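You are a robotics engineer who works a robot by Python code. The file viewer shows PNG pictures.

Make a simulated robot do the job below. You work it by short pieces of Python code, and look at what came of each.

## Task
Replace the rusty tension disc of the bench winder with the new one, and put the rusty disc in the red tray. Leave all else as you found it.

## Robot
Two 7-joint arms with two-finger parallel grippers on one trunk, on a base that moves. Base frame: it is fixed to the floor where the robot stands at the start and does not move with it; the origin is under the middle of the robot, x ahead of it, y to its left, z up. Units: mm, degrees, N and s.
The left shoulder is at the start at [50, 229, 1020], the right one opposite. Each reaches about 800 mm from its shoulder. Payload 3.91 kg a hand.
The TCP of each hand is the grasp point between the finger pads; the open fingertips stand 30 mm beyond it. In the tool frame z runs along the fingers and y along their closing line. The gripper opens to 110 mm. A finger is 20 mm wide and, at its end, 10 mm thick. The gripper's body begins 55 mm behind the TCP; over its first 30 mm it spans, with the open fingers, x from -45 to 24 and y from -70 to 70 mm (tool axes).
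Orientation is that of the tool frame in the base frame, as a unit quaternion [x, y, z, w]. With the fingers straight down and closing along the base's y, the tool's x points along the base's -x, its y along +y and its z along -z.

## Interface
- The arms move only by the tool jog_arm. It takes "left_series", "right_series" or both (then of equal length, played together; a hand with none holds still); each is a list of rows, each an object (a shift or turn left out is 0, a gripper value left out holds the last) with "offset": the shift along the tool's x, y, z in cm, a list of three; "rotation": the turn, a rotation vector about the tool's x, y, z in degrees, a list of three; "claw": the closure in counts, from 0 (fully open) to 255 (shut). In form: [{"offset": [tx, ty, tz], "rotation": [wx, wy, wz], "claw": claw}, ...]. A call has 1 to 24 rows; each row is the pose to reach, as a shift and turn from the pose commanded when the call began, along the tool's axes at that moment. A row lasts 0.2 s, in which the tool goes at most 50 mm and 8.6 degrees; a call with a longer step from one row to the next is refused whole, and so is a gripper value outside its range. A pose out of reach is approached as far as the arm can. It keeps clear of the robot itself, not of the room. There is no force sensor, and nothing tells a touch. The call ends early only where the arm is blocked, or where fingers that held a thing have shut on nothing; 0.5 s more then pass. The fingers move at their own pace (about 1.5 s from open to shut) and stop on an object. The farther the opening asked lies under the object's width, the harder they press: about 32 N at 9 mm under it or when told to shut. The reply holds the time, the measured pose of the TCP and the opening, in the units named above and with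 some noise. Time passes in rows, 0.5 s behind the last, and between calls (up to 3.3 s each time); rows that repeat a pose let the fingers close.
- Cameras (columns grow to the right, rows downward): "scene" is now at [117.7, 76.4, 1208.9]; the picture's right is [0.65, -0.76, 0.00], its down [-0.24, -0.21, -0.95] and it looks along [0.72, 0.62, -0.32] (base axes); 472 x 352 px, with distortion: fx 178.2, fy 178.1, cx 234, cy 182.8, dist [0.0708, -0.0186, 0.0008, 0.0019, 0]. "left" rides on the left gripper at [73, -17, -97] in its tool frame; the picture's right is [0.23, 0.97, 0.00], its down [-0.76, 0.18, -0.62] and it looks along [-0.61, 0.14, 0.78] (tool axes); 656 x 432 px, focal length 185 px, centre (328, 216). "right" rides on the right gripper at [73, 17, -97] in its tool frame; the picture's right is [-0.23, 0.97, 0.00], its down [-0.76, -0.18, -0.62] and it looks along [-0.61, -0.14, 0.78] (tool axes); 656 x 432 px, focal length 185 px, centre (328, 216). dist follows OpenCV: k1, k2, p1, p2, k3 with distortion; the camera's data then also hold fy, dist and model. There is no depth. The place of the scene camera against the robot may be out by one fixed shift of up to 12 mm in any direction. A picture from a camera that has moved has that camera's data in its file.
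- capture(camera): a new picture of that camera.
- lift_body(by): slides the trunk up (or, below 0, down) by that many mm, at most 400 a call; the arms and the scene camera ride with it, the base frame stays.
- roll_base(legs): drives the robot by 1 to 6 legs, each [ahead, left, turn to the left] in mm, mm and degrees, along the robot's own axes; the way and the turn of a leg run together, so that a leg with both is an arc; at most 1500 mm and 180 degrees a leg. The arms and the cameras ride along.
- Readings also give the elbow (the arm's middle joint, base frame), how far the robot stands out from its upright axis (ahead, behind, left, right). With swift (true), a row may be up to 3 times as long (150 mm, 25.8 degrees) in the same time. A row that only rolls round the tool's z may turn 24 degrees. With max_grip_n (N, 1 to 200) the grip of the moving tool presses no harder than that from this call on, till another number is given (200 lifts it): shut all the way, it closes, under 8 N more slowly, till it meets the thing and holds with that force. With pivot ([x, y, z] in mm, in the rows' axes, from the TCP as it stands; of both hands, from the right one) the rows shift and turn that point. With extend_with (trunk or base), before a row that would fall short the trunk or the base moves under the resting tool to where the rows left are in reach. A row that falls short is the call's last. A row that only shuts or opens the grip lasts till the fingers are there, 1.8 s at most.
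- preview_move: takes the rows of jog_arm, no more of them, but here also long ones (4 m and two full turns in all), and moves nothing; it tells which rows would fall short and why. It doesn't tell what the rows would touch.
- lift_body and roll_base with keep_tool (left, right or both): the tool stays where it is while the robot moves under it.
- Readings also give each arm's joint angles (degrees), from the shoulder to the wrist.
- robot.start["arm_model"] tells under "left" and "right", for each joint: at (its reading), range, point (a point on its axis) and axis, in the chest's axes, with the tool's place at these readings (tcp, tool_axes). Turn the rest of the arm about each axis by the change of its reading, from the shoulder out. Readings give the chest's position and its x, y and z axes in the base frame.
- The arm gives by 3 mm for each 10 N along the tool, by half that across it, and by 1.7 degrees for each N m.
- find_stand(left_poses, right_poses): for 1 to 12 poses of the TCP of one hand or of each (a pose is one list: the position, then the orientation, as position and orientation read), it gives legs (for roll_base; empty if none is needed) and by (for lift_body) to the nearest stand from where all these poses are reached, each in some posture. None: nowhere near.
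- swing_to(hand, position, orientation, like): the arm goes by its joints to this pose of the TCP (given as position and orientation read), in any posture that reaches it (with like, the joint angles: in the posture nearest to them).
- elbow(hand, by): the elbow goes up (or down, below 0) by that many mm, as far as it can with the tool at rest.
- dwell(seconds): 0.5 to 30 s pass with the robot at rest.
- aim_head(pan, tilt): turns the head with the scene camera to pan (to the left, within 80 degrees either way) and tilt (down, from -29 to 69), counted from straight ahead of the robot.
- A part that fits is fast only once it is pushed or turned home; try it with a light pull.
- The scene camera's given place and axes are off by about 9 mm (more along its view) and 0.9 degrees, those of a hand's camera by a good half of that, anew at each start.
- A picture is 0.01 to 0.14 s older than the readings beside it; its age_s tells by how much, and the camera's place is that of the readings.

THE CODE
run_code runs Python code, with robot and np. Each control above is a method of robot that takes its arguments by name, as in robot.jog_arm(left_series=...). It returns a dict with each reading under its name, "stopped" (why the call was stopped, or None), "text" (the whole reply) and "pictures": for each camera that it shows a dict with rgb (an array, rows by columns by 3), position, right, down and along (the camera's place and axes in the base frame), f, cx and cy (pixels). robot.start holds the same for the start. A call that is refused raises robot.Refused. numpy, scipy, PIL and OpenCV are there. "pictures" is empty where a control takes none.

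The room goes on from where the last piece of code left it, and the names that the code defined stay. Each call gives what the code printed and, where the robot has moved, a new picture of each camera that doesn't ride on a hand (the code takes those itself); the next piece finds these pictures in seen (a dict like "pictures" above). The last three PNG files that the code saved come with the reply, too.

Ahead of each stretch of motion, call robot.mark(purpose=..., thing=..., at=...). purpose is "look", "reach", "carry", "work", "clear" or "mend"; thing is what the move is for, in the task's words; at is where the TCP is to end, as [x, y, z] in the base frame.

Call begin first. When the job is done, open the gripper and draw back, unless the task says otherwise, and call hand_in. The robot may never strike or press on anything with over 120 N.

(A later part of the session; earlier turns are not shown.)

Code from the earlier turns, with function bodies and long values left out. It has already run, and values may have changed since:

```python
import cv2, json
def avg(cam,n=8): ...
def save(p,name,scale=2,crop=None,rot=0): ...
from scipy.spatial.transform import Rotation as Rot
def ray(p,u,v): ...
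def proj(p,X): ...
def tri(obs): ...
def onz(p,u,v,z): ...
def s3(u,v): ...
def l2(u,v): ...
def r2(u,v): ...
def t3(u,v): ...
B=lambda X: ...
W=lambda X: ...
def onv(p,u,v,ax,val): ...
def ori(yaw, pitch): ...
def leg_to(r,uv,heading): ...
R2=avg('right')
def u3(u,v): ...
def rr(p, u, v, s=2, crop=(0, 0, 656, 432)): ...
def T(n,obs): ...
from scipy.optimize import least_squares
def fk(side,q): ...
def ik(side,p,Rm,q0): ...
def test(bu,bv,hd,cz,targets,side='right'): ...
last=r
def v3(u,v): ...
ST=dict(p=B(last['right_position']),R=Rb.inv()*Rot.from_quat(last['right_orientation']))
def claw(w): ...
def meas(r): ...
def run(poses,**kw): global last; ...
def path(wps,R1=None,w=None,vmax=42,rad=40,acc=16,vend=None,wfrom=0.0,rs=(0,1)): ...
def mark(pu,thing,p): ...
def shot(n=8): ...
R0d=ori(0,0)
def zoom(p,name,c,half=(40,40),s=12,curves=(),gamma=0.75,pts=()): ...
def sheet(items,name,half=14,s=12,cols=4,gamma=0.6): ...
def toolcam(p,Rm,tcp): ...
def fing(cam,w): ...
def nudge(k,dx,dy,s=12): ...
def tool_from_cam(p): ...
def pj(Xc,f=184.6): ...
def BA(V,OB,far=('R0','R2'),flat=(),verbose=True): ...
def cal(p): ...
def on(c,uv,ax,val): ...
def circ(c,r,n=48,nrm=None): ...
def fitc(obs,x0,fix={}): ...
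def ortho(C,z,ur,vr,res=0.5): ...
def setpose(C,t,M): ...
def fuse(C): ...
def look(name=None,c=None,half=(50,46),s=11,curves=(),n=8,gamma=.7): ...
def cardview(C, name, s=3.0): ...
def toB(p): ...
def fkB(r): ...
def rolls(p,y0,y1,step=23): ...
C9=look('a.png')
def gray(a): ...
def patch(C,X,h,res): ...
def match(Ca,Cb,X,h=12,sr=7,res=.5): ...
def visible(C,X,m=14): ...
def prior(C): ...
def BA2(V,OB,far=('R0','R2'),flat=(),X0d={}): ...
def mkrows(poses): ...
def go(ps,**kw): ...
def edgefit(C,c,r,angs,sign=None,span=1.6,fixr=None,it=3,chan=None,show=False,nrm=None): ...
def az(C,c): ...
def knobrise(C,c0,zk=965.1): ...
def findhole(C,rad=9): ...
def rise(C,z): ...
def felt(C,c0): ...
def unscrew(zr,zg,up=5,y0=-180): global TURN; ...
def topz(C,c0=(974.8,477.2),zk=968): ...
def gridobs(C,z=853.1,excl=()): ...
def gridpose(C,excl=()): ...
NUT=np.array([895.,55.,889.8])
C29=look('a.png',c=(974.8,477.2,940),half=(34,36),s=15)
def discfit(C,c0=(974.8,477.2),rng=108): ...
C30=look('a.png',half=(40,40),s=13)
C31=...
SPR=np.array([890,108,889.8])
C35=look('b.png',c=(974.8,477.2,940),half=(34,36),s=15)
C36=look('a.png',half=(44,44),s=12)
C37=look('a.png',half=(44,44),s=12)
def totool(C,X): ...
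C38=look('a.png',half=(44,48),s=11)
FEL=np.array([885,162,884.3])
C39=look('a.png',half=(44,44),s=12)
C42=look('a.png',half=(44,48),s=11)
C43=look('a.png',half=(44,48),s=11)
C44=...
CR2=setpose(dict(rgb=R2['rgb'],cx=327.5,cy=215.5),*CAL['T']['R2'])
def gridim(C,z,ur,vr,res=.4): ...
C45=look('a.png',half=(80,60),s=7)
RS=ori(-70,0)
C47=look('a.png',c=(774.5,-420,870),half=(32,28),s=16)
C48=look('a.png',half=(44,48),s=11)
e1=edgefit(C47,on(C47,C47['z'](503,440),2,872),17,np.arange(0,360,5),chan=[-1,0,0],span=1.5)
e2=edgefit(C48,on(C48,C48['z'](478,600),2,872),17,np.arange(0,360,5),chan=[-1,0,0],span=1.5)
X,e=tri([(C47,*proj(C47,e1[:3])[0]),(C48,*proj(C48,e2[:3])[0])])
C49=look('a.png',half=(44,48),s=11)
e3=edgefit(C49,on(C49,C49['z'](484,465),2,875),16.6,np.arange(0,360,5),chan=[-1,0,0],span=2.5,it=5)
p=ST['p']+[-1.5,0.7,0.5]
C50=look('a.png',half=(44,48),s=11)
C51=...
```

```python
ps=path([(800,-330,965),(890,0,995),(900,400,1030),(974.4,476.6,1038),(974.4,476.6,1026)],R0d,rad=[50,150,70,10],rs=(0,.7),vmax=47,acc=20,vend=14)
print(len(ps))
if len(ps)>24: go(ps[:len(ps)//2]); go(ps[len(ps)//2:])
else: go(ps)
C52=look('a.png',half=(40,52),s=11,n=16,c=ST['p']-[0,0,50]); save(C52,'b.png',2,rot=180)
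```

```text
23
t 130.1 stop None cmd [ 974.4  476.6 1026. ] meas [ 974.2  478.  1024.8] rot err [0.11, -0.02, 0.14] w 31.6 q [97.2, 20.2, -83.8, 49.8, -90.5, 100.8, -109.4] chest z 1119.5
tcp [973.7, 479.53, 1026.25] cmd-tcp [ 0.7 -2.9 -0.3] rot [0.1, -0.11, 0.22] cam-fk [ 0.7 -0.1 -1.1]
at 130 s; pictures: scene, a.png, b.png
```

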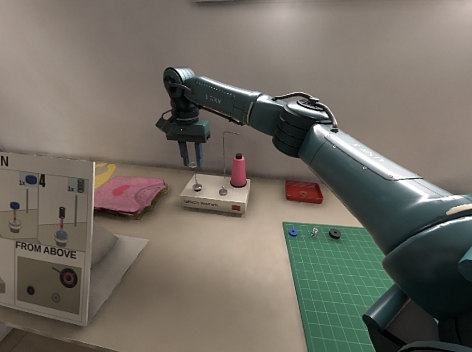

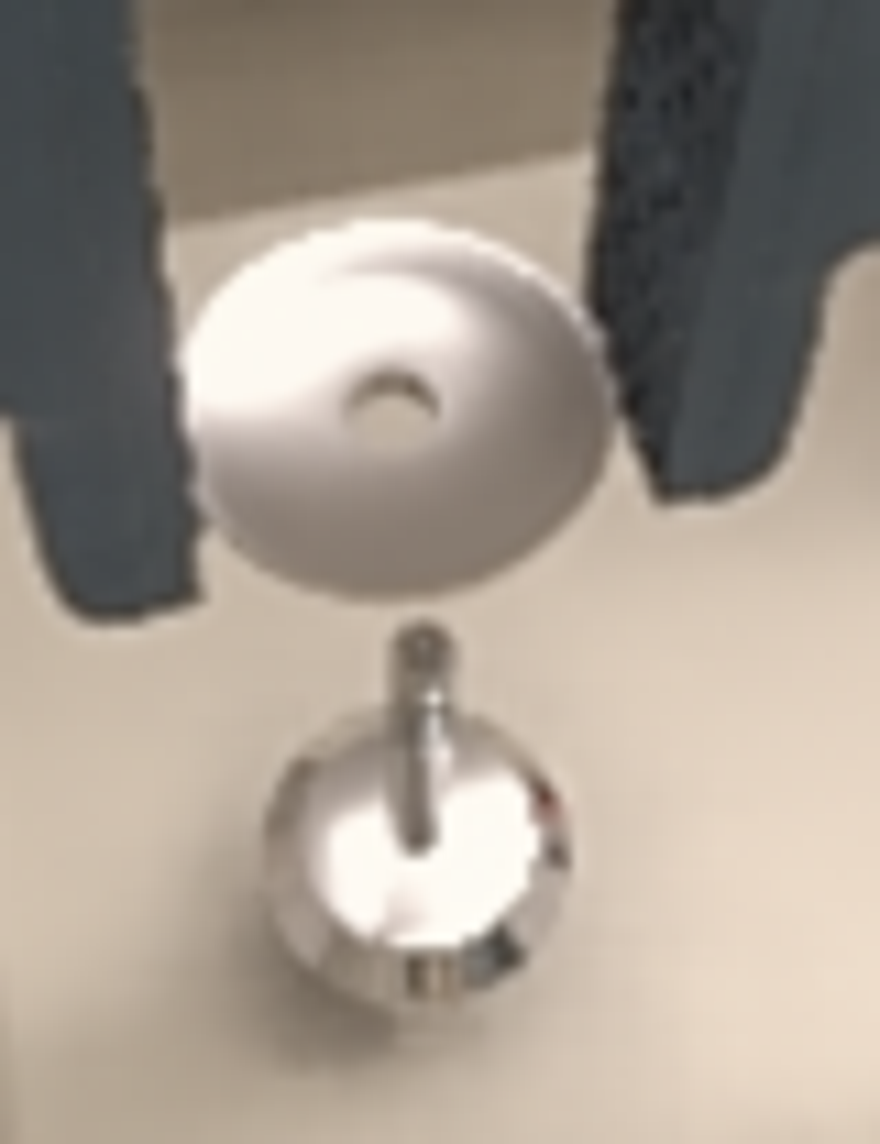

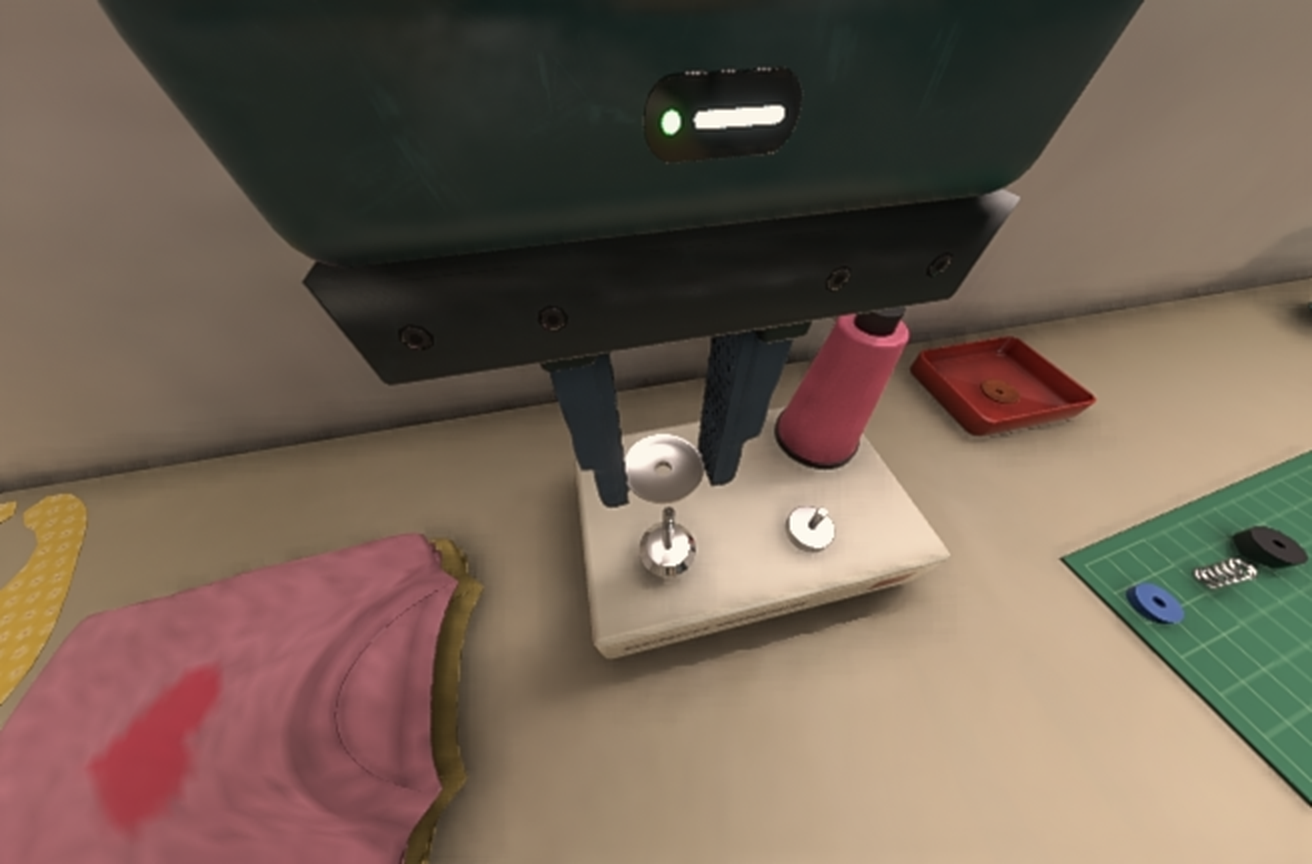

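```python
from scipy.ndimage import map_coordinates
def prep(C):
    if 'hp' not in C:
        g=gray(C['rgb']); C['hp']=cv2.GaussianBlur(g,(0,0),1.2)-cv2.GaussianBlur(g,(0,0),3.0)
    return C['hp']
def projf(C,X):
    Q=X-C['position']; d=Q@C['along']; return np.stack([Q@C['right']/d*C['f']+C['cx'],Q@C['down']/d*C['f']+C['cy']],1)
def band(a,b,z,w=3,st=1.):
    a=np.array(a,float);b=np.array(b,float);L=np.linalg.norm(b-a);e=(b-a)/L;n=np.array([-e[1],e[0]])
    return np.array([[*(a+e*s+n*t),z] for s in np.arange(0,L,1.5*st) for t in np.arange(-w,w+.1,st)])
def ring(c,z,r0,r1,a0=0,a1=360): return np.array([[c[0]+r*np.cos(a),c[1]+r*np.sin(a),z] for r in np.arange(r0,r1+.1,.8) for a in np.radians(np.arange(a0,a1,60/r1))])
MODEL=np.vstack([band((940,524),(1030,524),900),band((940,310),(1030,310),900.5),band((938,524),(938,310),899,4),ring((968.7,387),908,11.5,17,0,270),ring((1039,347),903,24,31,100,240),
   band((923,191),(880,187),852,5),band((923,191),(935,80),853,4),band((916,181),(925,80),853,3),band((1034,165),(1034,60),872,4),band((1040,170),(1125,170),872,4),band((1040,52),(1125,52),872,4),
   ring((998,622),880,1,14),ring((895,618),876,1,14),band((990,624),(905,622),876,6)])
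def vis(C,X):
    uv=projf(C,X); ur,vr=(655.5-uv[:,0])*2,(431.5-uv[:,1])*2; w=C['w']
    ok=(uv[:,0]>6)&(uv[:,0]<650)&(uv[:,1]>6)&(uv[:,1]<426)
    ok&=~((ur>280)&(ur<1030)&(vr<400-(ur-385)*.15))
    ok&=~((ur>665-w*1.5-(55+(510-vr)*.25))&(ur<665+w*1.4+(50+(490-vr)*.35))&(vr<522))
    return ok
def register(C,Ref,apply=True):
    X=MODEL[vis(C,MODEL)&vis(Ref,MODEL)]; uv=projf(Ref,X); a=map_coordinates(prep(Ref),[uv[:,1],uv[:,0]],order=1); h=prep(C)
    t0,M0=prior(C)
    def f(x):
        uv=projf(setpose(dict(cx=327.5,cy=215.5),t0+x[:3],Rot.from_rotvec(x[3:]/1000)*M0),X)
        return np.r_[(map_coordinates(h,[uv[:,1],uv[:,0]],order=1)-a)/.08,x[:3]/.7,x[3:]/1.5]
    def jac(x): return np.stack([(f(x+e*.1)-f(x-e*.1))/.2 for e in np.eye(6)],1)
    s=least_squares(f,np.zeros(6),jac)
    t,M=t0+s.x[:3],Rot.from_rotvec(s.x[3:]/1000)*M0
    print('reg',len(X),'tcp',np.round(t,2).tolist(),'d',np.round(s.x,2).tolist(),'res',round(float(np.std(s.fun[:-6])*.08/np.std(a)),2))
    if apply: setpose(C,t,M)
    return t,M
register(C44,C35); register(C38,C35); register(C52,C44); register(C29,C35); register(C30,C35); register(C31,C30); register(C36,C30); register(C37,C36); register(C42,C36); register(C43,C42)
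for C,uv in [(C35,(517,378)),(C29,(506,372)),(C52,(422,649)),(C30,(520,252)),(C31,(532,246)),(C36,(549,128)),(C37,(538,135)),(C42,(499,90)),(C43,(500,97))]:
    print('tip',np.round(on(C,C['z'](*uv),2,960),2).tolist())
ang=np.r_[np.arange(-60,55,3),np.arange(125,250,3)]
def held(C,zt,r,ang,uv,span=1.5):
    c=on(C,C['z'](*uv),2,C['tcp'][2]-zt); e=edgefit(C,c,r,ang,span=span,it=4); return np.round(totool(C,e[:3]),2).tolist(),e[3],e[4]
print('rusty',held(C44,25.6,16.4,np.r_[np.arange(-50,55,3),np.arange(110,150,3),np.arange(190,250,3)],(483,468)),held(C44,25.6,3.6,np.arange(80,260,6),(483,468),1))
print('new51',held(C51,25.6,16.4,np.arange(-250,50,3),(472,452)),held(C51,25.6,3.4,np.arange(80,260,6),(472,452),1))
print('new52',held(C52,25.6,16.4,ang,(392,410)),held(C52,25.6,3.4,np.arange(80,260,6),(392,410),1))
```

```text
reg 9925 tcp [974.2, 477.15, 1004.96] d [-0.54, -0.15, -0.47, 0.61, -0.89, 1.13] res 0.17
reg 9945 tcp [972.57, 478.1, 1005.84] d [-0.43, 0.19, 0.29, 1.48, -2.5, 1.29] res 0.18
reg 9966 tcp [972.92, 479.31, 1025.83] d [-0.78, -0.22, -0.42, -0.65, -2.35, -0.56] res 0.18
reg 9875 tcp [975.86, 477.29, 995.96] d [-0.18, -1.03, -0.43, 0.15, -1.12, -0.07] res 0.15
reg 9602 tcp [974.5, 476.41, 966.16] d [-0.3, -0.05, -0.47, 0.59, 0.3, 2.86] res 0.21
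reg 9761 tcp [974.27, 477.29, 966.1] d [-0.1, -0.25, -0.56, -0.2, 0.6, 1.75] res 0.12
reg 9334 tcp [973.91, 477.75, 953.44] d [-0.28, -0.52, -0.18, 0.75, 1.83, 1.97] res 0.16
reg 9296 tcp [974.19, 476.94, 953.46] d [-0.18, 0.02, -0.03, 0.99, 0.99, 1.91] res 0.12
reg 9115 tcp [973.67, 477.47, 947.25] d [0.07, -0.53, -0.12, 0.23, 3.03, 1.69] res 0.15
reg 9019 tcp [974.71, 477.27, 946.88] d [0.08, -0.48, -0.63, 0.71, 3.84, 0.62] res 0.13
tip [974.13, 476.77, 960.0]
tip [974.12, 476.78, 960.0]
tip [973.66, 477.16, 960.0]
tip [974.02, 476.57, 960.0]
tip [974.0, 476.73, 960.0]
tip [974.18, 476.69, 960.0]
tip [974.13, 476.6, 960.0]
tip [974.14, 476.76, 960.0]
tip [974.3, 476.73, 960.0]
rusty ([-0.09, 0.02, 25.6], np.float64(16.72), np.float64(0.1)) ([1.0, 0.18, 25.6], np.float64(3.48), np.float64(0.1))
new51 ([-1.42, 0.5, 25.6], np.float64(16.3), np.float64(0.11)) ([-0.54, 0.69, 25.6], np.float64(3.27), np.float64(0.01))
new52 ([-1.48, 0.8, 25.61], np.float64(16.39), np.float64(0.17)) ([-0.41, 0.46, 25.6], np.float64(4.15), np.float64(0.13))
at 130 s; pictures: none, as the robot has not moved
```

```python
MODELW=MODEL
def boardmodel(zb):
    a=on(C51,rr(C51,485,613),2,zb); b=on(C51,rr(C51,833,652),2,zb); c=on(C51,rr(C51,795,420),2,zb); d=on(C51,rr(C51,545,440),2,zb)
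    t0=on(C51,rr(C51,540,595),2,zb); t1=on(C51,rr(C51,570,480),2,zb)
    e0=on(C51,rr(C51,1250,825),2,850.3); e1=on(C51,rr(C51,1060,495),2,850.3)
    return np.vstack([band(a[:2],b[:2],zb,3),band(b[:2],c[:2],zb,3),band(a[:2],d[:2],zb,3),band(t0[:2],t1[:2],zb,12,.8),band(e0[:2],e1[:2],850.3,4,1.5)])
def rimc(C,X,r=16.6):
    e=edgefit(C,X,r,np.arange(0,360,4),chan=[-1,0,0],span=1.5,it=4); return (C,*proj(C,e[:3])[0]),e[3]
for zb in (854,856):
    MODEL=boardmodel(zb); Ds=[dict(C) for C in (C47,C48,C49,C50)]
    for D in Ds: register(D,C51)
    ob=[rimc(D,on(D,D['z'](*uv),2,873))[0] for D,uv in zip(Ds,[(503,440),(478,600),(504,460)])]
    X,e=tri(ob); print(zb,X,e,[rimc(D,X)[1] for D in Ds[:3]],'tool z',Ds[3]['tcp'][2]-X[2])
MODEL=MODELW
zq=zoom(C47,'a.png',rr(C47,740,555)[1:],(30,16),18)
zq2=zoom(C9,'b.png',rr(C9,80,245)[1:],(30,16),18)
```

```text
reg 1494 tcp [762.98, -373.76, 946.13] d [0.04, -0.1, 0.03, 0.34, -1.97, 2.4] res 0.51
reg 2858 tcp [775.18, -419.42, 915.44] d [-0.4, -0.21, 0.82, 1.05, 0.44, -0.11] res 0.19
reg 2748 tcp [776.54, -416.21, 899.15] d [0.6, -0.54, 0.56, 0.55, 1.59, 0.72] res 0.23
reg 3000 tcp [774.77, -415.34, 900.02] d [-0.01, 0.27, 0.18, 0.94, 1.83, 1.14] res 0.21
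854 [ 775.  -416.3  874.7] [0.3, 0.1, 0.3] [np.float64(16.87), np.float64(16.61), np.float64(16.44)] tool z 25.3244377501793
reg 1468 tcp [763.06, -374.17, 946.15] d [0.13, -0.51, 0.05, 0.26, -1.78, 2.0] res 0.49
reg 2833 tcp [775.14, -419.36, 915.53] d [-0.44, -0.15, 0.91, 1.07, 0.01, -0.18] res 0.19
reg 2719 tcp [776.52, -416.21, 899.3] d [0.58, -0.53, 0.71, 0.31, 0.98, 0.56] res 0.23
reg 2974 tcp [774.75, -415.36, 900.2] d [-0.03, 0.26, 0.36, 0.79, 1.07, 1.11] res 0.21
856 [ 774.9 -415.   877. ] [0.4, 0.2, 0.4] [np.float64(16.65), np.float64(16.35), np.float64(16.15)] tool z 23.212125195062413
at 130 s; pictures: a.png, b.png
```

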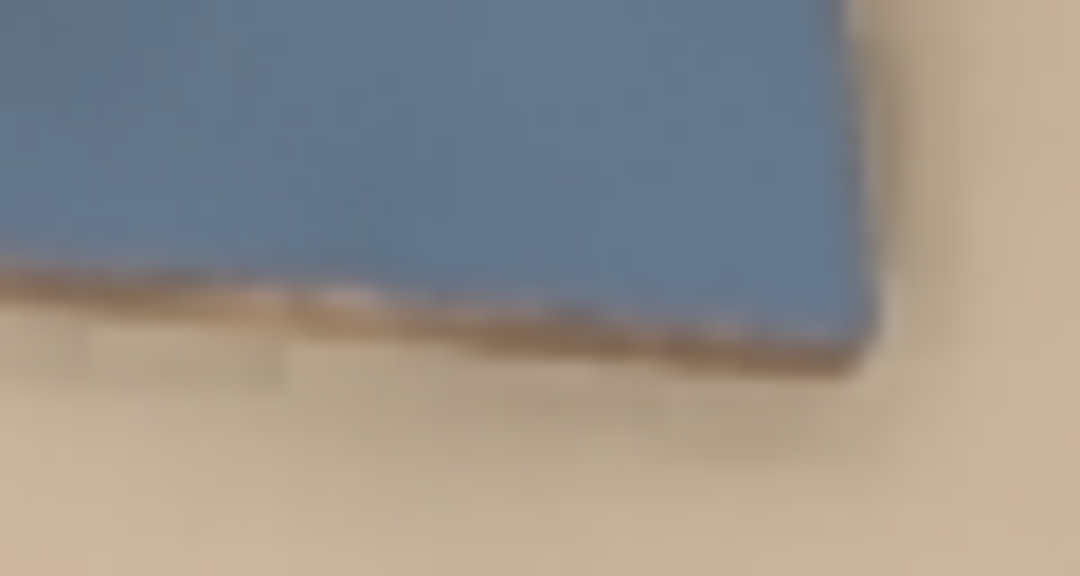

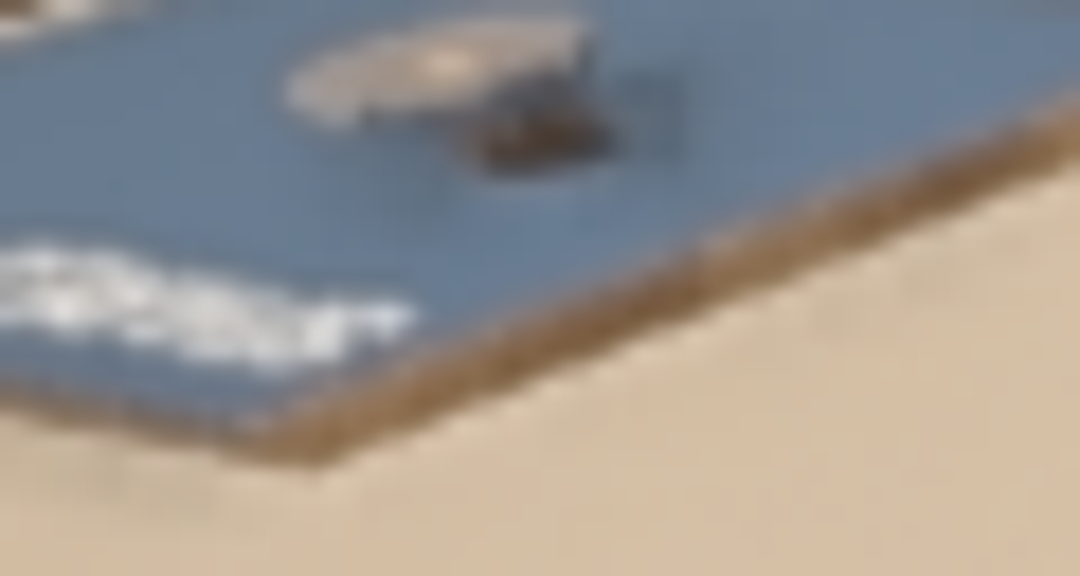

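```python
for n,uv in dict(disc=(440,68),pegtop=(447,62),base=(540,152)).items(): print(n,on(C9,zq2(*uv),1,-417))
cb=on(C51,rr(C51,485,613),2,855); print(cb,'corner top',on(C9,zq2(255,433),1,cb[1]),'bottom',on(C9,zq2(315,475),1,cb[1]))
t=on(C47,zq(878,345),2,855); print(t,on(C47,zq(858,378),1,t[1]))
its=[(k,C,*proj(C,C['tcp']+C['R'].apply([0,0,26]))[0]) for k,C in dict(C44=C44,C52=C52,C45=C45,C51=C51).items()]
sheet(its,'a.png',half=30,s=12,cols=2,gamma=.6)
print('rusty in tray',held(C45,25.6,16.4,ang,(557,380)))
print('rusty43',held(C43,25.6,16.4,np.r_[np.arange(-50,-22,3),np.arange(5,55,3),np.arange(110,250,3)],(483,468)))
print('rusty42',held(C42,25.6,16.4,np.r_[np.arange(5,335,3)],(483,460)))
print('new49',held(C49,25.6,16.4,np.r_[np.arange(0,360,3)],(504,460)))
```

```text
disc [ 775. -417.  872.]
pegtop [ 773.8 -417.   872.4]
base [ 774.9 -417.   859.9]
[ 844.3 -362.   855. ] corner top [ 841.5 -362.   856.3] bottom [ 841.2 -362.   850.1]
[ 702.8 -365.9  855. ] [ 702.5 -365.9  849.4]
rusty in tray ([-0.15, -0.17, 25.6], np.float64(16.75), np.float64(0.14))
rusty43 ([0.07, 0.13, 25.6], np.float64(16.74), np.float64(0.11))
rusty42 ([-0.73, -0.21, 25.6], np.float64(16.64), np.float64(0.1))
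new49 ([0.05, -1.5, 25.6], np.float64(16.58), np.float64(0.1))
at 130 s; pictures: a.png
```

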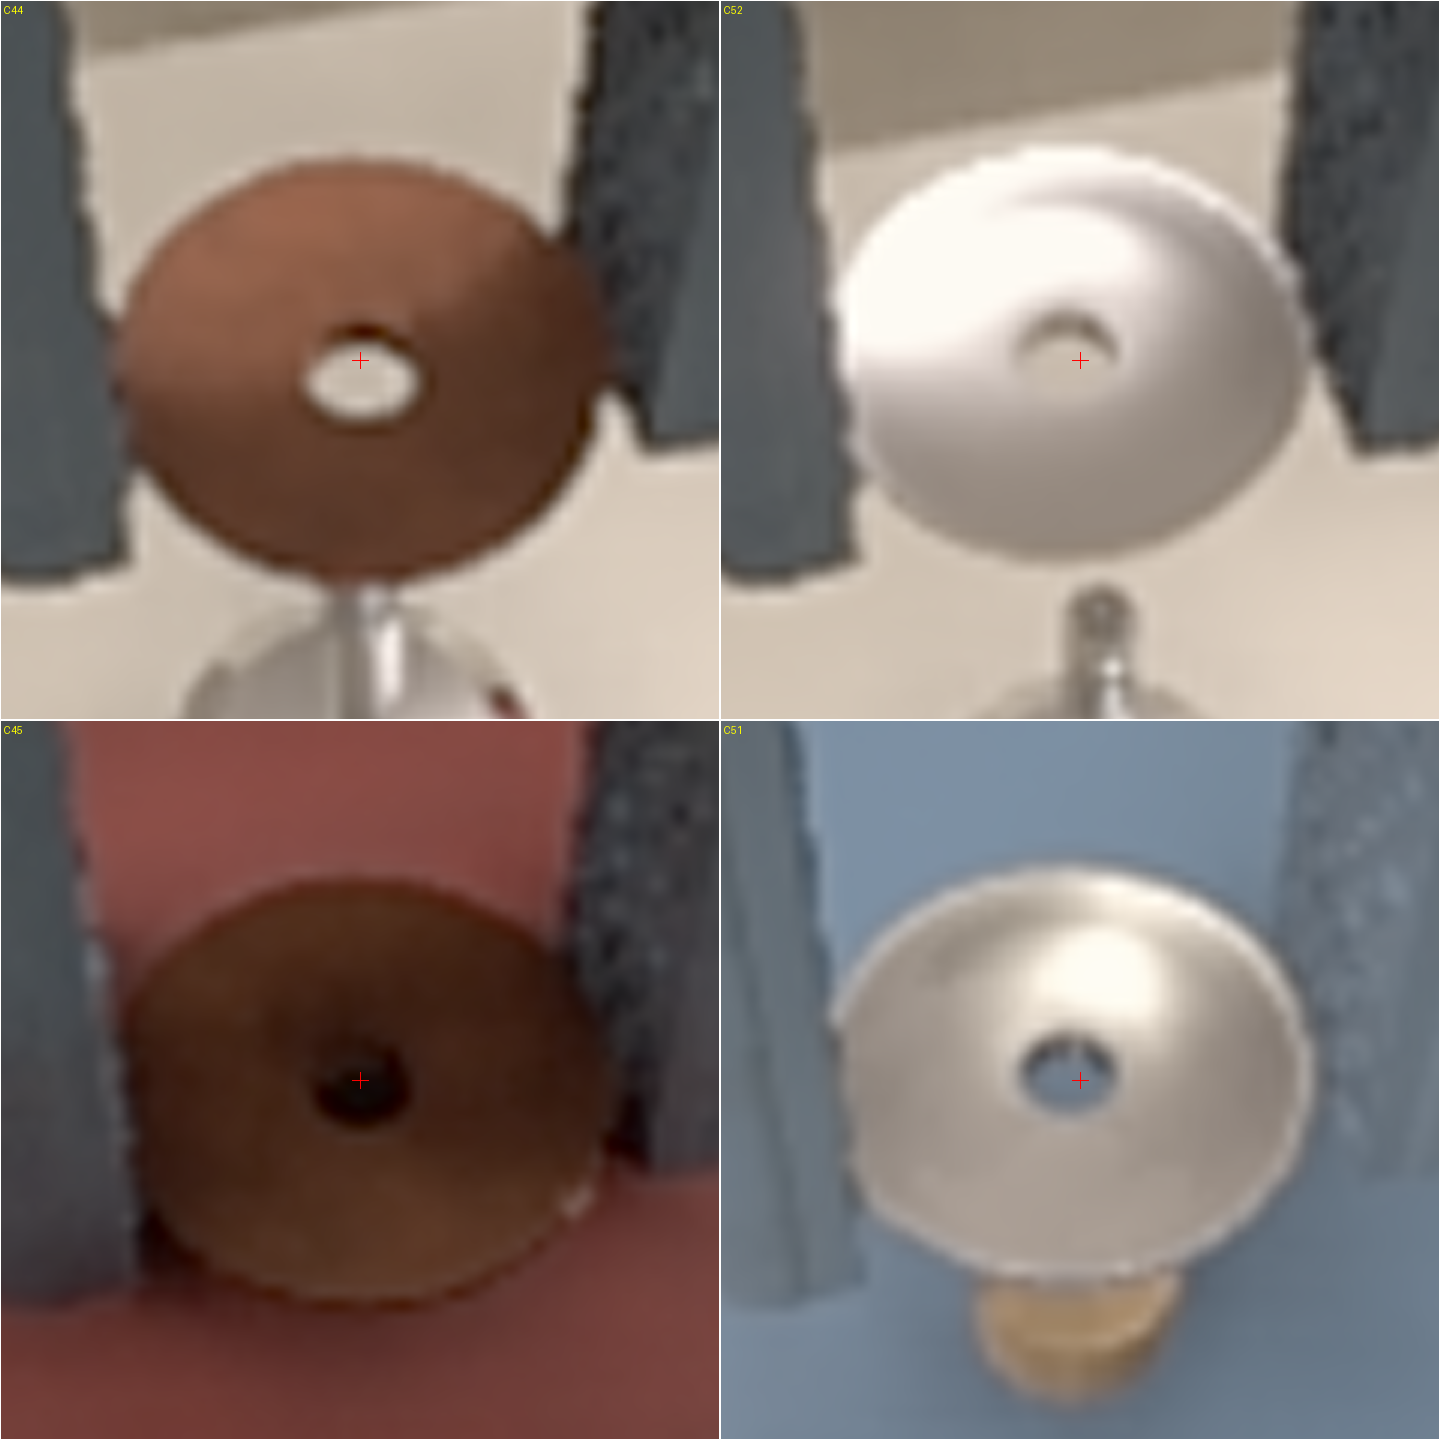

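```python
POST=np.array([974.1,476.7])
HOLE=np.array([-2.83,0.25,30.])
def err(C,h=None):
    X=C['tcp']+C['R'].apply(HOLE if h is None else h); e=POST-X[:2]; print('hole',np.round(X,2).tolist(),'need',np.round(e,2).tolist()); return e
go(path([(971.9,475.0,1012),(971.9,475.0,996)],rad=8,acc=9,vend=6))
C53=look('a.png',half=(40,46),s=11); register(C53,C35); e=err(C53)
```

```text
t 131.4 stop None cmd [971.9 475.  996. ] meas [972.2 475.  996.6] rot err [0.13, 0.1, 0.14] w 31.6 q [94.4, 22.1, -84.3, 53.3, -91.1, 98.2, -107.9] chest z 1119.5
tcp [972.08, 476.46, 997.21] cmd-tcp [-0.2 -1.5 -1.2] rot [0.07, 0.01, 0.15] cam-fk [-1.   1.1 -2. ]
reg 9945 tcp [971.91, 475.64, 996.79] d [-0.17, -0.83, -0.41, 0.64, -2.16, 0.48] res 0.17
hole [974.8, 475.95, 966.8] need [-0.7, 0.75]
at 131 s; pictures: scene, a.png
```

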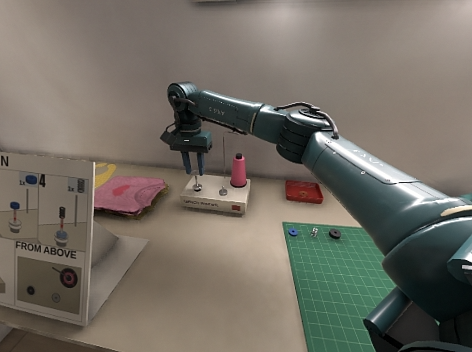

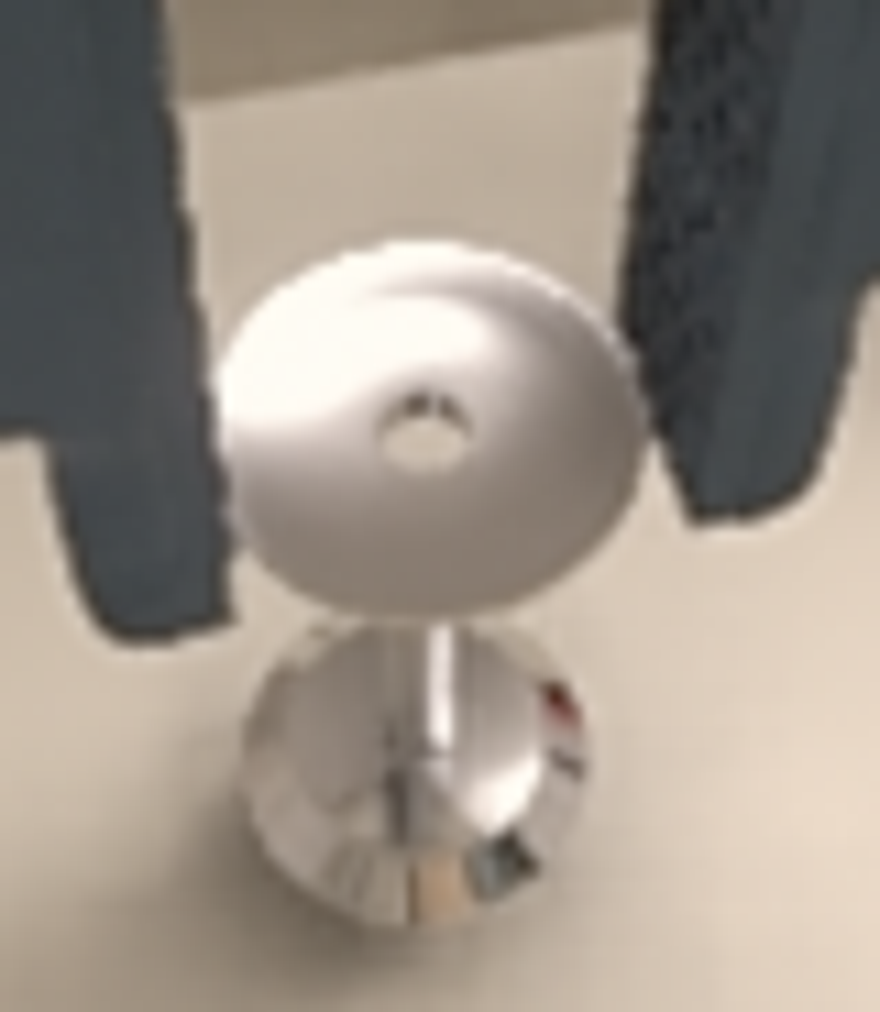

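```python
p=ST['p']+np.r_[e,0]
go([(p-[0,0,1.5],R0d,None),(p-[0,0,4],R0d,None),(p-[0,0,7],R0d,None),(p-[0,0,9],R0d,None)])
C54=look('a.png',half=(40,46),s=11); register(C54,C35); e=err(C54)
```

```text
t 132.7 stop None cmd [971.2 475.7 987. ] meas [970.5 475.2 987.3] rot err [0.11, -0.02, 0.14] w 31.6 q [93.6, 22.4, -84.5, 54.1, -91.4, 97.4, -107.3] chest z 1119.5
tcp [971.23, 476.35, 988.83] cmd-tcp [-0.  -0.6 -1.8] rot [0.08, -0.05, 0.03] cam-fk [-0.6  0.7 -1.4]
reg 9917 tcp [970.5, 476.37, 988.17] d [-0.73, 0.02, -0.66, 0.26, -0.97, 3.13] res 0.18
hole [973.38, 476.68, 958.18] need [0.72, 0.02]
at 133 s; pictures: scene, a.png
```

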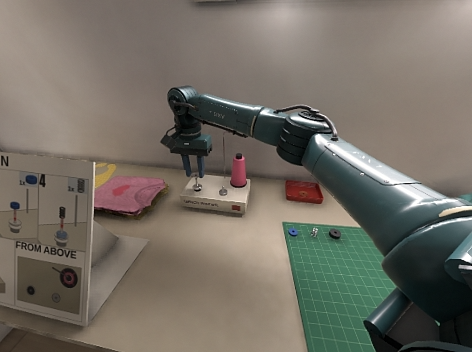

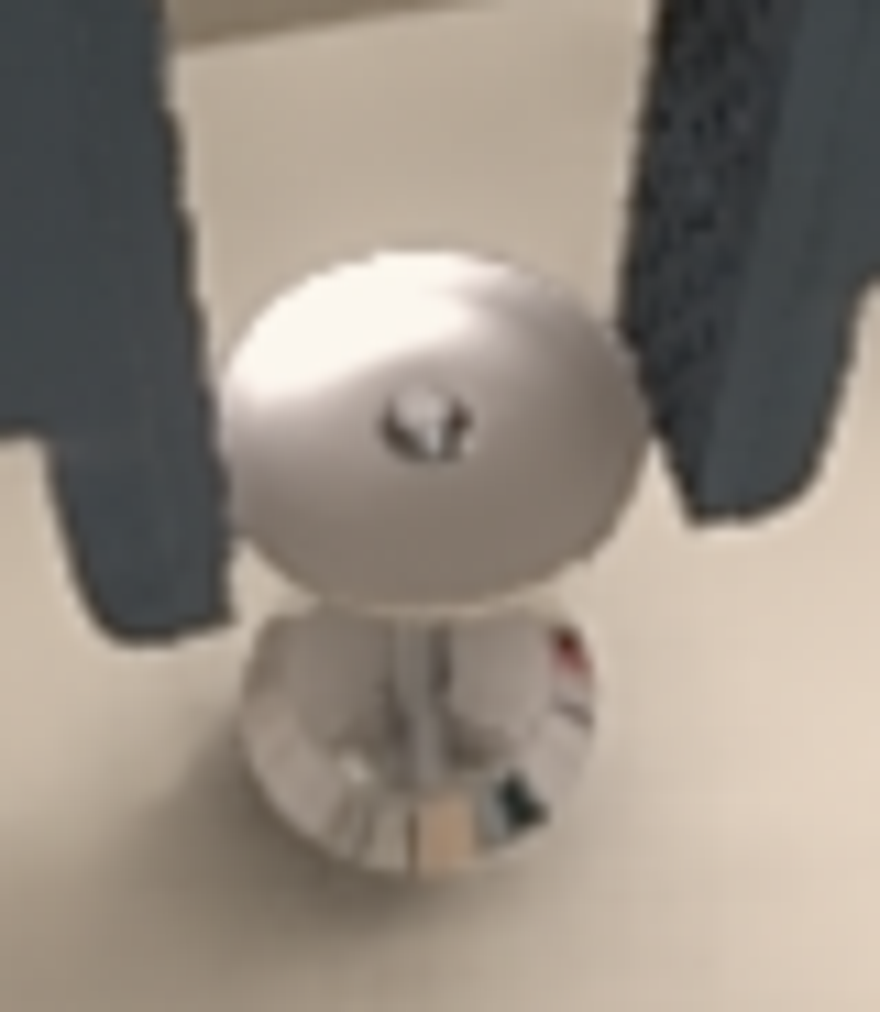

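```python
p=ST['p']+[0.8,0,0]
go(path([p-[0,0,3],(p[0]+.2,p[1],951.5)],vmax=11,acc=5,rad=2))
C55=look('a.png',half=(40,50),s=11); register(C55,C36); e=err(C55)
```

```text
t 134.3 stop None cmd [972.2 475.7 951.5] meas [971.4 475.2 952.5] rot err [0.02, 0.11, 0.14] w 31.6 q [90.3, 22.8, -85.4, 55.0, -92.5, 94.0, -107.0] chest z 1119.4
tcp [971.11, 476.83, 953.31] cmd-tcp [ 1.1 -1.1 -1.8] rot [0.05, 0.02, 0.09] cam-fk [-0.9  0.4 -0.6]
reg 9350 tcp [971.21, 476.74, 952.53] d [0.1, -0.09, -0.77, -0.0, 1.72, 2.47] res 0.17
hole [973.97, 477.03, 922.53] need [0.13, -0.33]
at 134 s; pictures: scene, a.png
```

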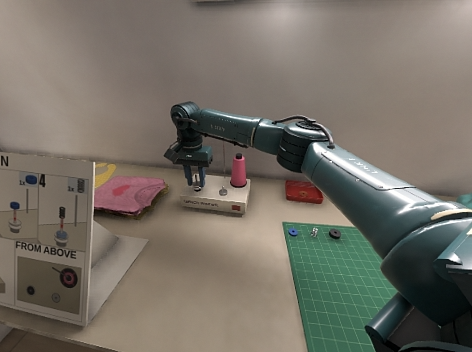

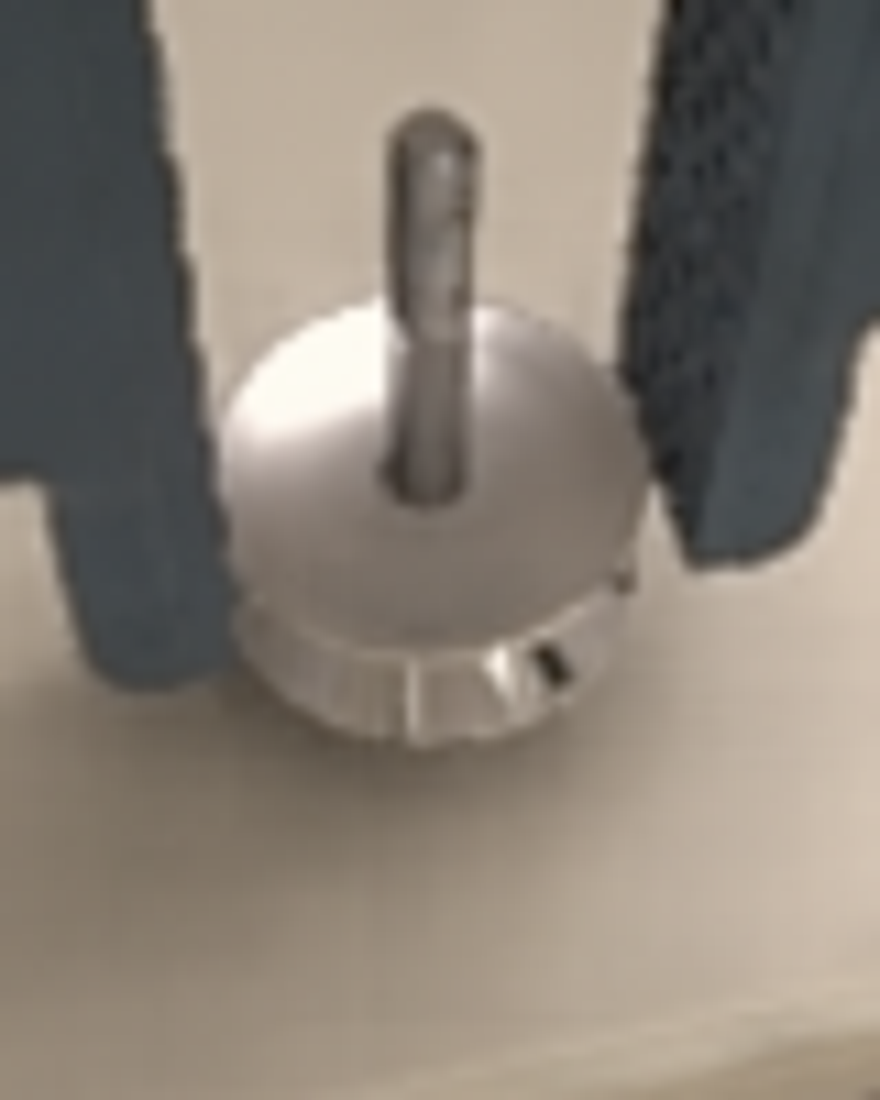

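```python
p=ST['p']+[0,-0.2,-3.8]
go([(p+[0,0,1.5],R0d,None),(p,R0d,None),(p,R0d,None)])
mark('clear','the new tension disc',(972,476,1005))
go([(p,R0d,40)])
C56=look('a.png',half=(40,50),s=11,curves=[(circ((*POST,921.7),16.4),'red')]); register(C56,C42)
print(edgefit(C56,(*POST,921.7),16.5,np.arange(5,335,3),span=1.3).tolist(),edgefit(C42,(*POST,921.7),16.5,np.arange(5,335,3),span=1.5).tolist())
```

```text
t 134.9 stop None cmd [972.2 475.5 947.7] meas [970.5 473.8 949.3] rot err [0.23, -0.03, 0.14] w 31.6 q [90.0, 23.0, -85.4, 55.1, -92.6, 93.6, -107.1] chest z 1119.5
t 135.5 stop None cmd [972.2 475.5 947.7] meas [970.6 474.9 947.4] rot err [0.1, -0.13, 0.14] w 40.7 q [89.8, 23.0, -85.5, 55.4, -92.7, 93.4, -107.0] chest z 1119.4
tcp [971.27, 476.65, 947.87] cmd-tcp [ 0.9 -1.1 -0.2] rot [0.07, -0.07, 0.23] cam-fk [ 0.8  0.3 -1.4]
reg 9091 tcp [971.89, 476.15, 947.17] d [0.62, -0.5, -0.7, 1.05, 1.42, -0.35] res 0.18
[974.88, 476.37, 921.7, 16.48, 0.34] [974.35, 477.28, 921.7, 16.63, 0.1]
at 136 s; pictures: scene, a.png
```

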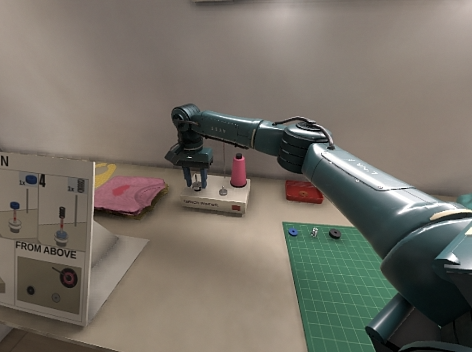

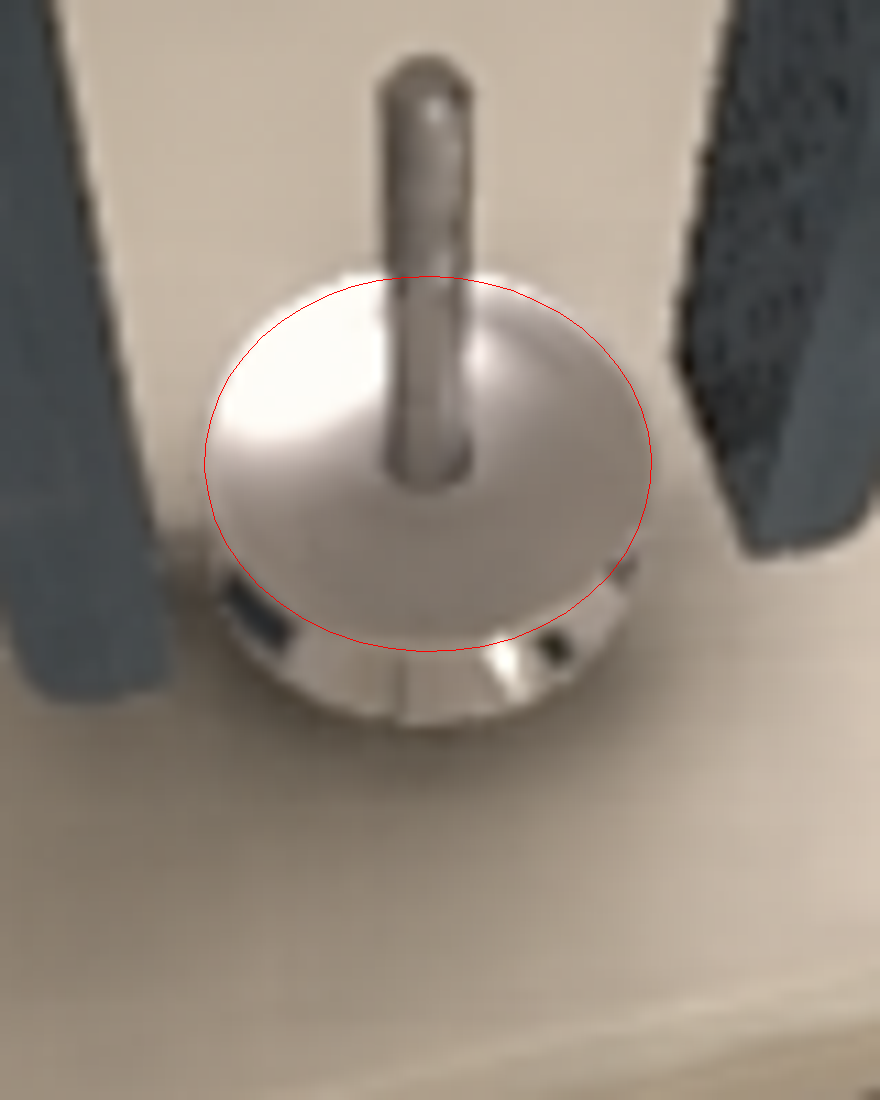

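```python
mark('reach','the felt of the bench winder',FEL)
ps=path([(972.5,476,1015),(895,405,1008),(885,162.5,935),(885,162.5,885.3)],R0d,w=33,wfrom=.2,rad=[20,70,32],vend=7)
print(len(ps)); go(ps)
C57=look('a.png',half=(44,44),s=12); t,M=gridpose(C57,excl=[NUT,SPR,ST['p']]); setpose(C57,t,M)
def feltfit(C,z,ang=np.arange(0,360,4),uv=(526,450)):
    e=edgefit(C,on(C,C['z'](*uv),2,z),12.2,ang,chan=[0,.3,-1],span=1.6,it=4); print('felt',e.tolist(),'tool',np.round(totool(C,e[:3]),2).tolist()); return e
ef=feltfit(C57,859.6)
```

```text
15
t 138.9 stop None cmd [885.  162.5 885.3] meas [884.3 161.3 883.4] rot err [-0.13, -0.1, -0.08] w 32.8 q [76.5, 86.2, -85.3, 124.1, -95.8, 83.3, -100.9] chest z 1119.5
tcp [884.15, 162.35, 884.9] cmd-tcp [0.9 0.1 0.4] rot [-0.13, -0.07, 0.05] cam-fk [-0.5 -0.2 -0.4]
67 tcp by grid [885.71, 161.45, 883.27] d [ 1.6 -0.9 -1.6] [0.04, 0.02, -0.11] med px 0.08522922586747939
felt [886.37, 163.93, 859.6, 12.19, 0.15] tool [-0.63, 2.51, 23.67]
at 139 s; pictures: scene, a.png
```

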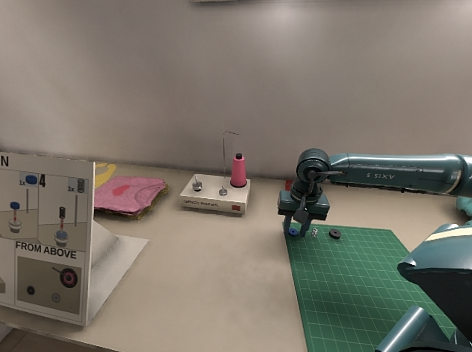

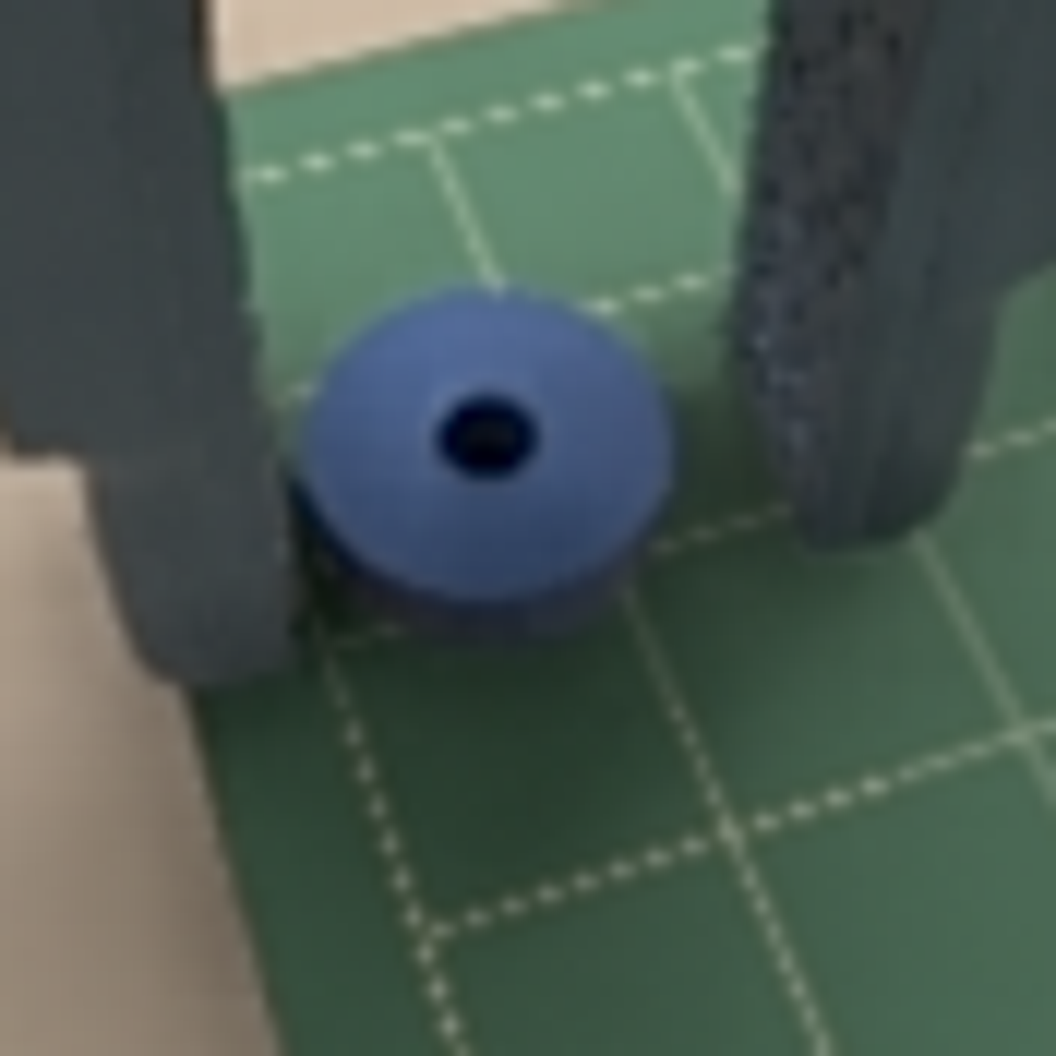

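```python
p=ST['p']+[0.8,2.2,1.2]
go([(p,R0d,None),(p,R0d,0)],max_grip_n=12)
C58=look('a.png',half=(44,44),s=12); t,M=gridpose(C58,excl=[NUT,SPR,ST['p']]); setpose(C58,t,M)
t,M=gridpose(C39,excl=[NUT,SPR,ST['p']]); setpose(C39,t,M)
def holefit(C,z,uv,r=3.3,ang=np.arange(0,360,8)):
    e=edgefit(C,on(C,C['z'](*uv),2,z),r,ang,chan=[1,1,1],span=1.4,it=4); T_=totool(C,e[:3]); print('hole',e.tolist(),'tool',np.round(T_,2).tolist()); return T_
h58=holefit(C58,859.6,(526,450)); h39=holefit(C39,859.6,(526,450))
print('post in tool at pick',totool(C37,(*POST,928.5)))
```

```text
t 140.6 stop None cmd [885.8 164.7 886.5] meas [884.6 164.4 884.1] rot err [-0.11, 0.02, 0.14] w 23.3 q [76.6, 85.6, -85.1, 123.6, -95.6, 83.6, -100.9] chest z 1119.5
tcp [885.39, 165.52, 885.92] cmd-tcp [ 0.4 -0.8  0.6] rot [-0.08, -0.0, 0.12] cam-fk [-1.   1.3  0.1]
66 tcp by grid [887.23, 164.5, 884.02] d [ 1.8 -1.  -1.9] [0.01, 0.01, -0.08] med px 0.08677298343997109
66 tcp by grid [886.59, 163.75, 884.41] d [ 1.1 -0.9 -1.3] [0.04, 0.04, -0.04] med px 0.08395591211038322
hole [886.8, 164.54, 859.6, 3.39, 0.09] tool [0.43, 0.07, 24.42]
hole [886.19, 163.87, 859.6, 3.34, 0.01] tool [0.41, 0.13, 24.81]
post in tool at pick [ 0.1 -0.3 25. ]
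at 141 s; pictures: scene, a.png
```

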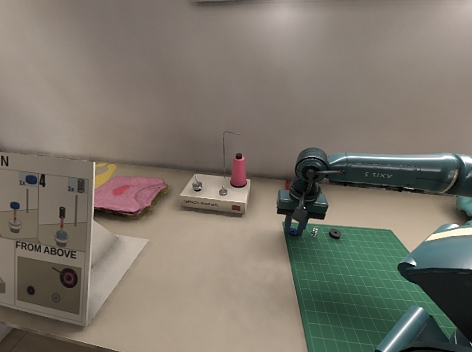

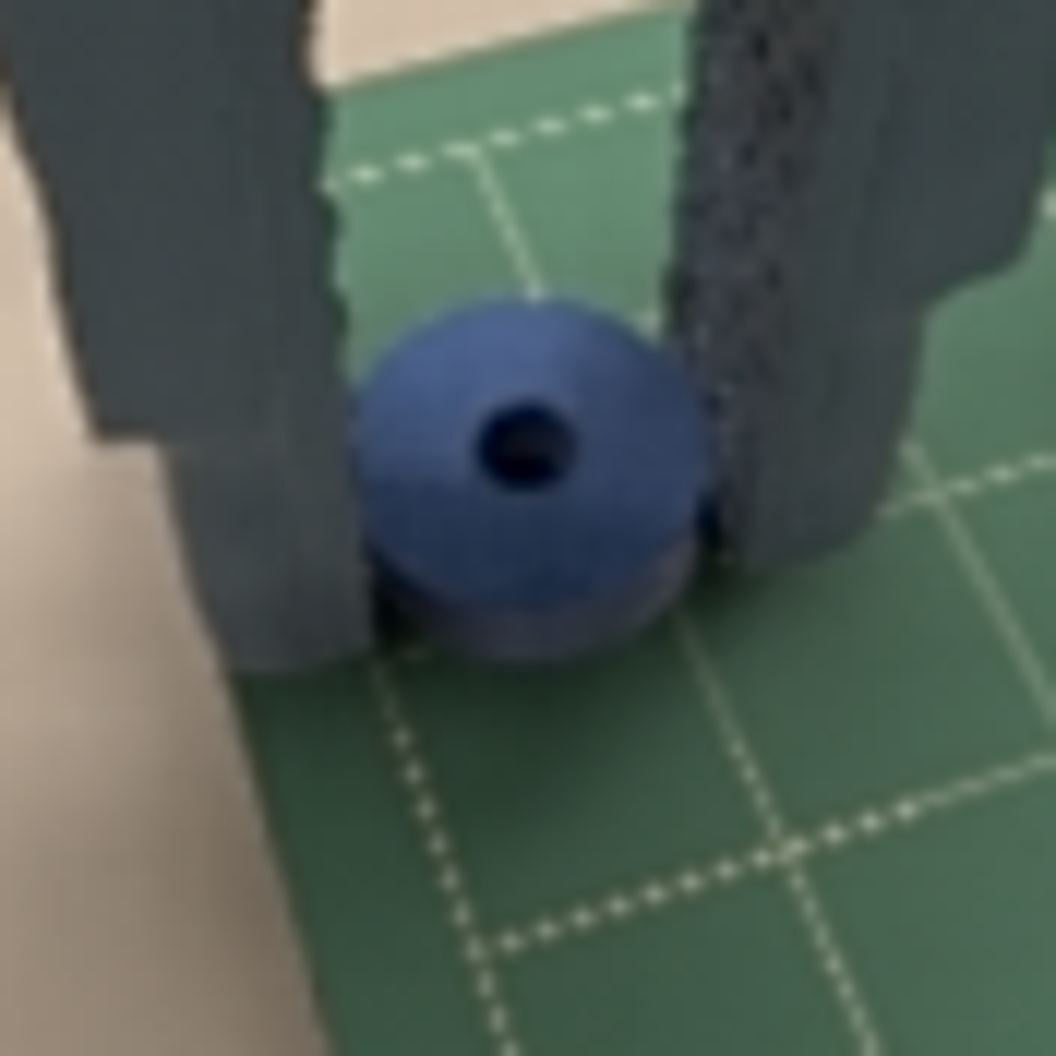

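```python
HOLE=np.array([0.3,0.05,31.])
mark('carry','the felt of the bench winder',(974.4,476.7,953))
ps=path([ST['p']+[0,0,50],(895,390,1015),(974.8,475.8,1022),(974.8,475.8,995)],R0d,rad=[28,80,16],vend=7)
go(ps)
C59=look('a.png',half=(40,46),s=11); register(C59,C35); e=err(C59)
```

```text
t 143.9 stop None cmd [974.8 475.8 995. ] meas [974.8 475.8 996.5] rot err [0.11, -0.02, 0.03] w 23.3 q [94.7, 21.6, -84.4, 51.9, -91.1, 98.4, -108.6] chest z 1118.5
tcp [974.96, 477.06, 999.01] cmd-tcp [-0.2 -1.3 -4. ] rot [0.04, 0.01, 0.0] cam-fk [-1.7  1.8 -2.8]
reg 9901 tcp [975.16, 476.13, 997.63] d [0.2, -0.93, -1.38, 3.3, 0.45, 1.03] res 0.15
hole [974.84, 476.31, 966.63] need [-0.74, 0.39]
at 144 s; pictures: scene, a.png
```

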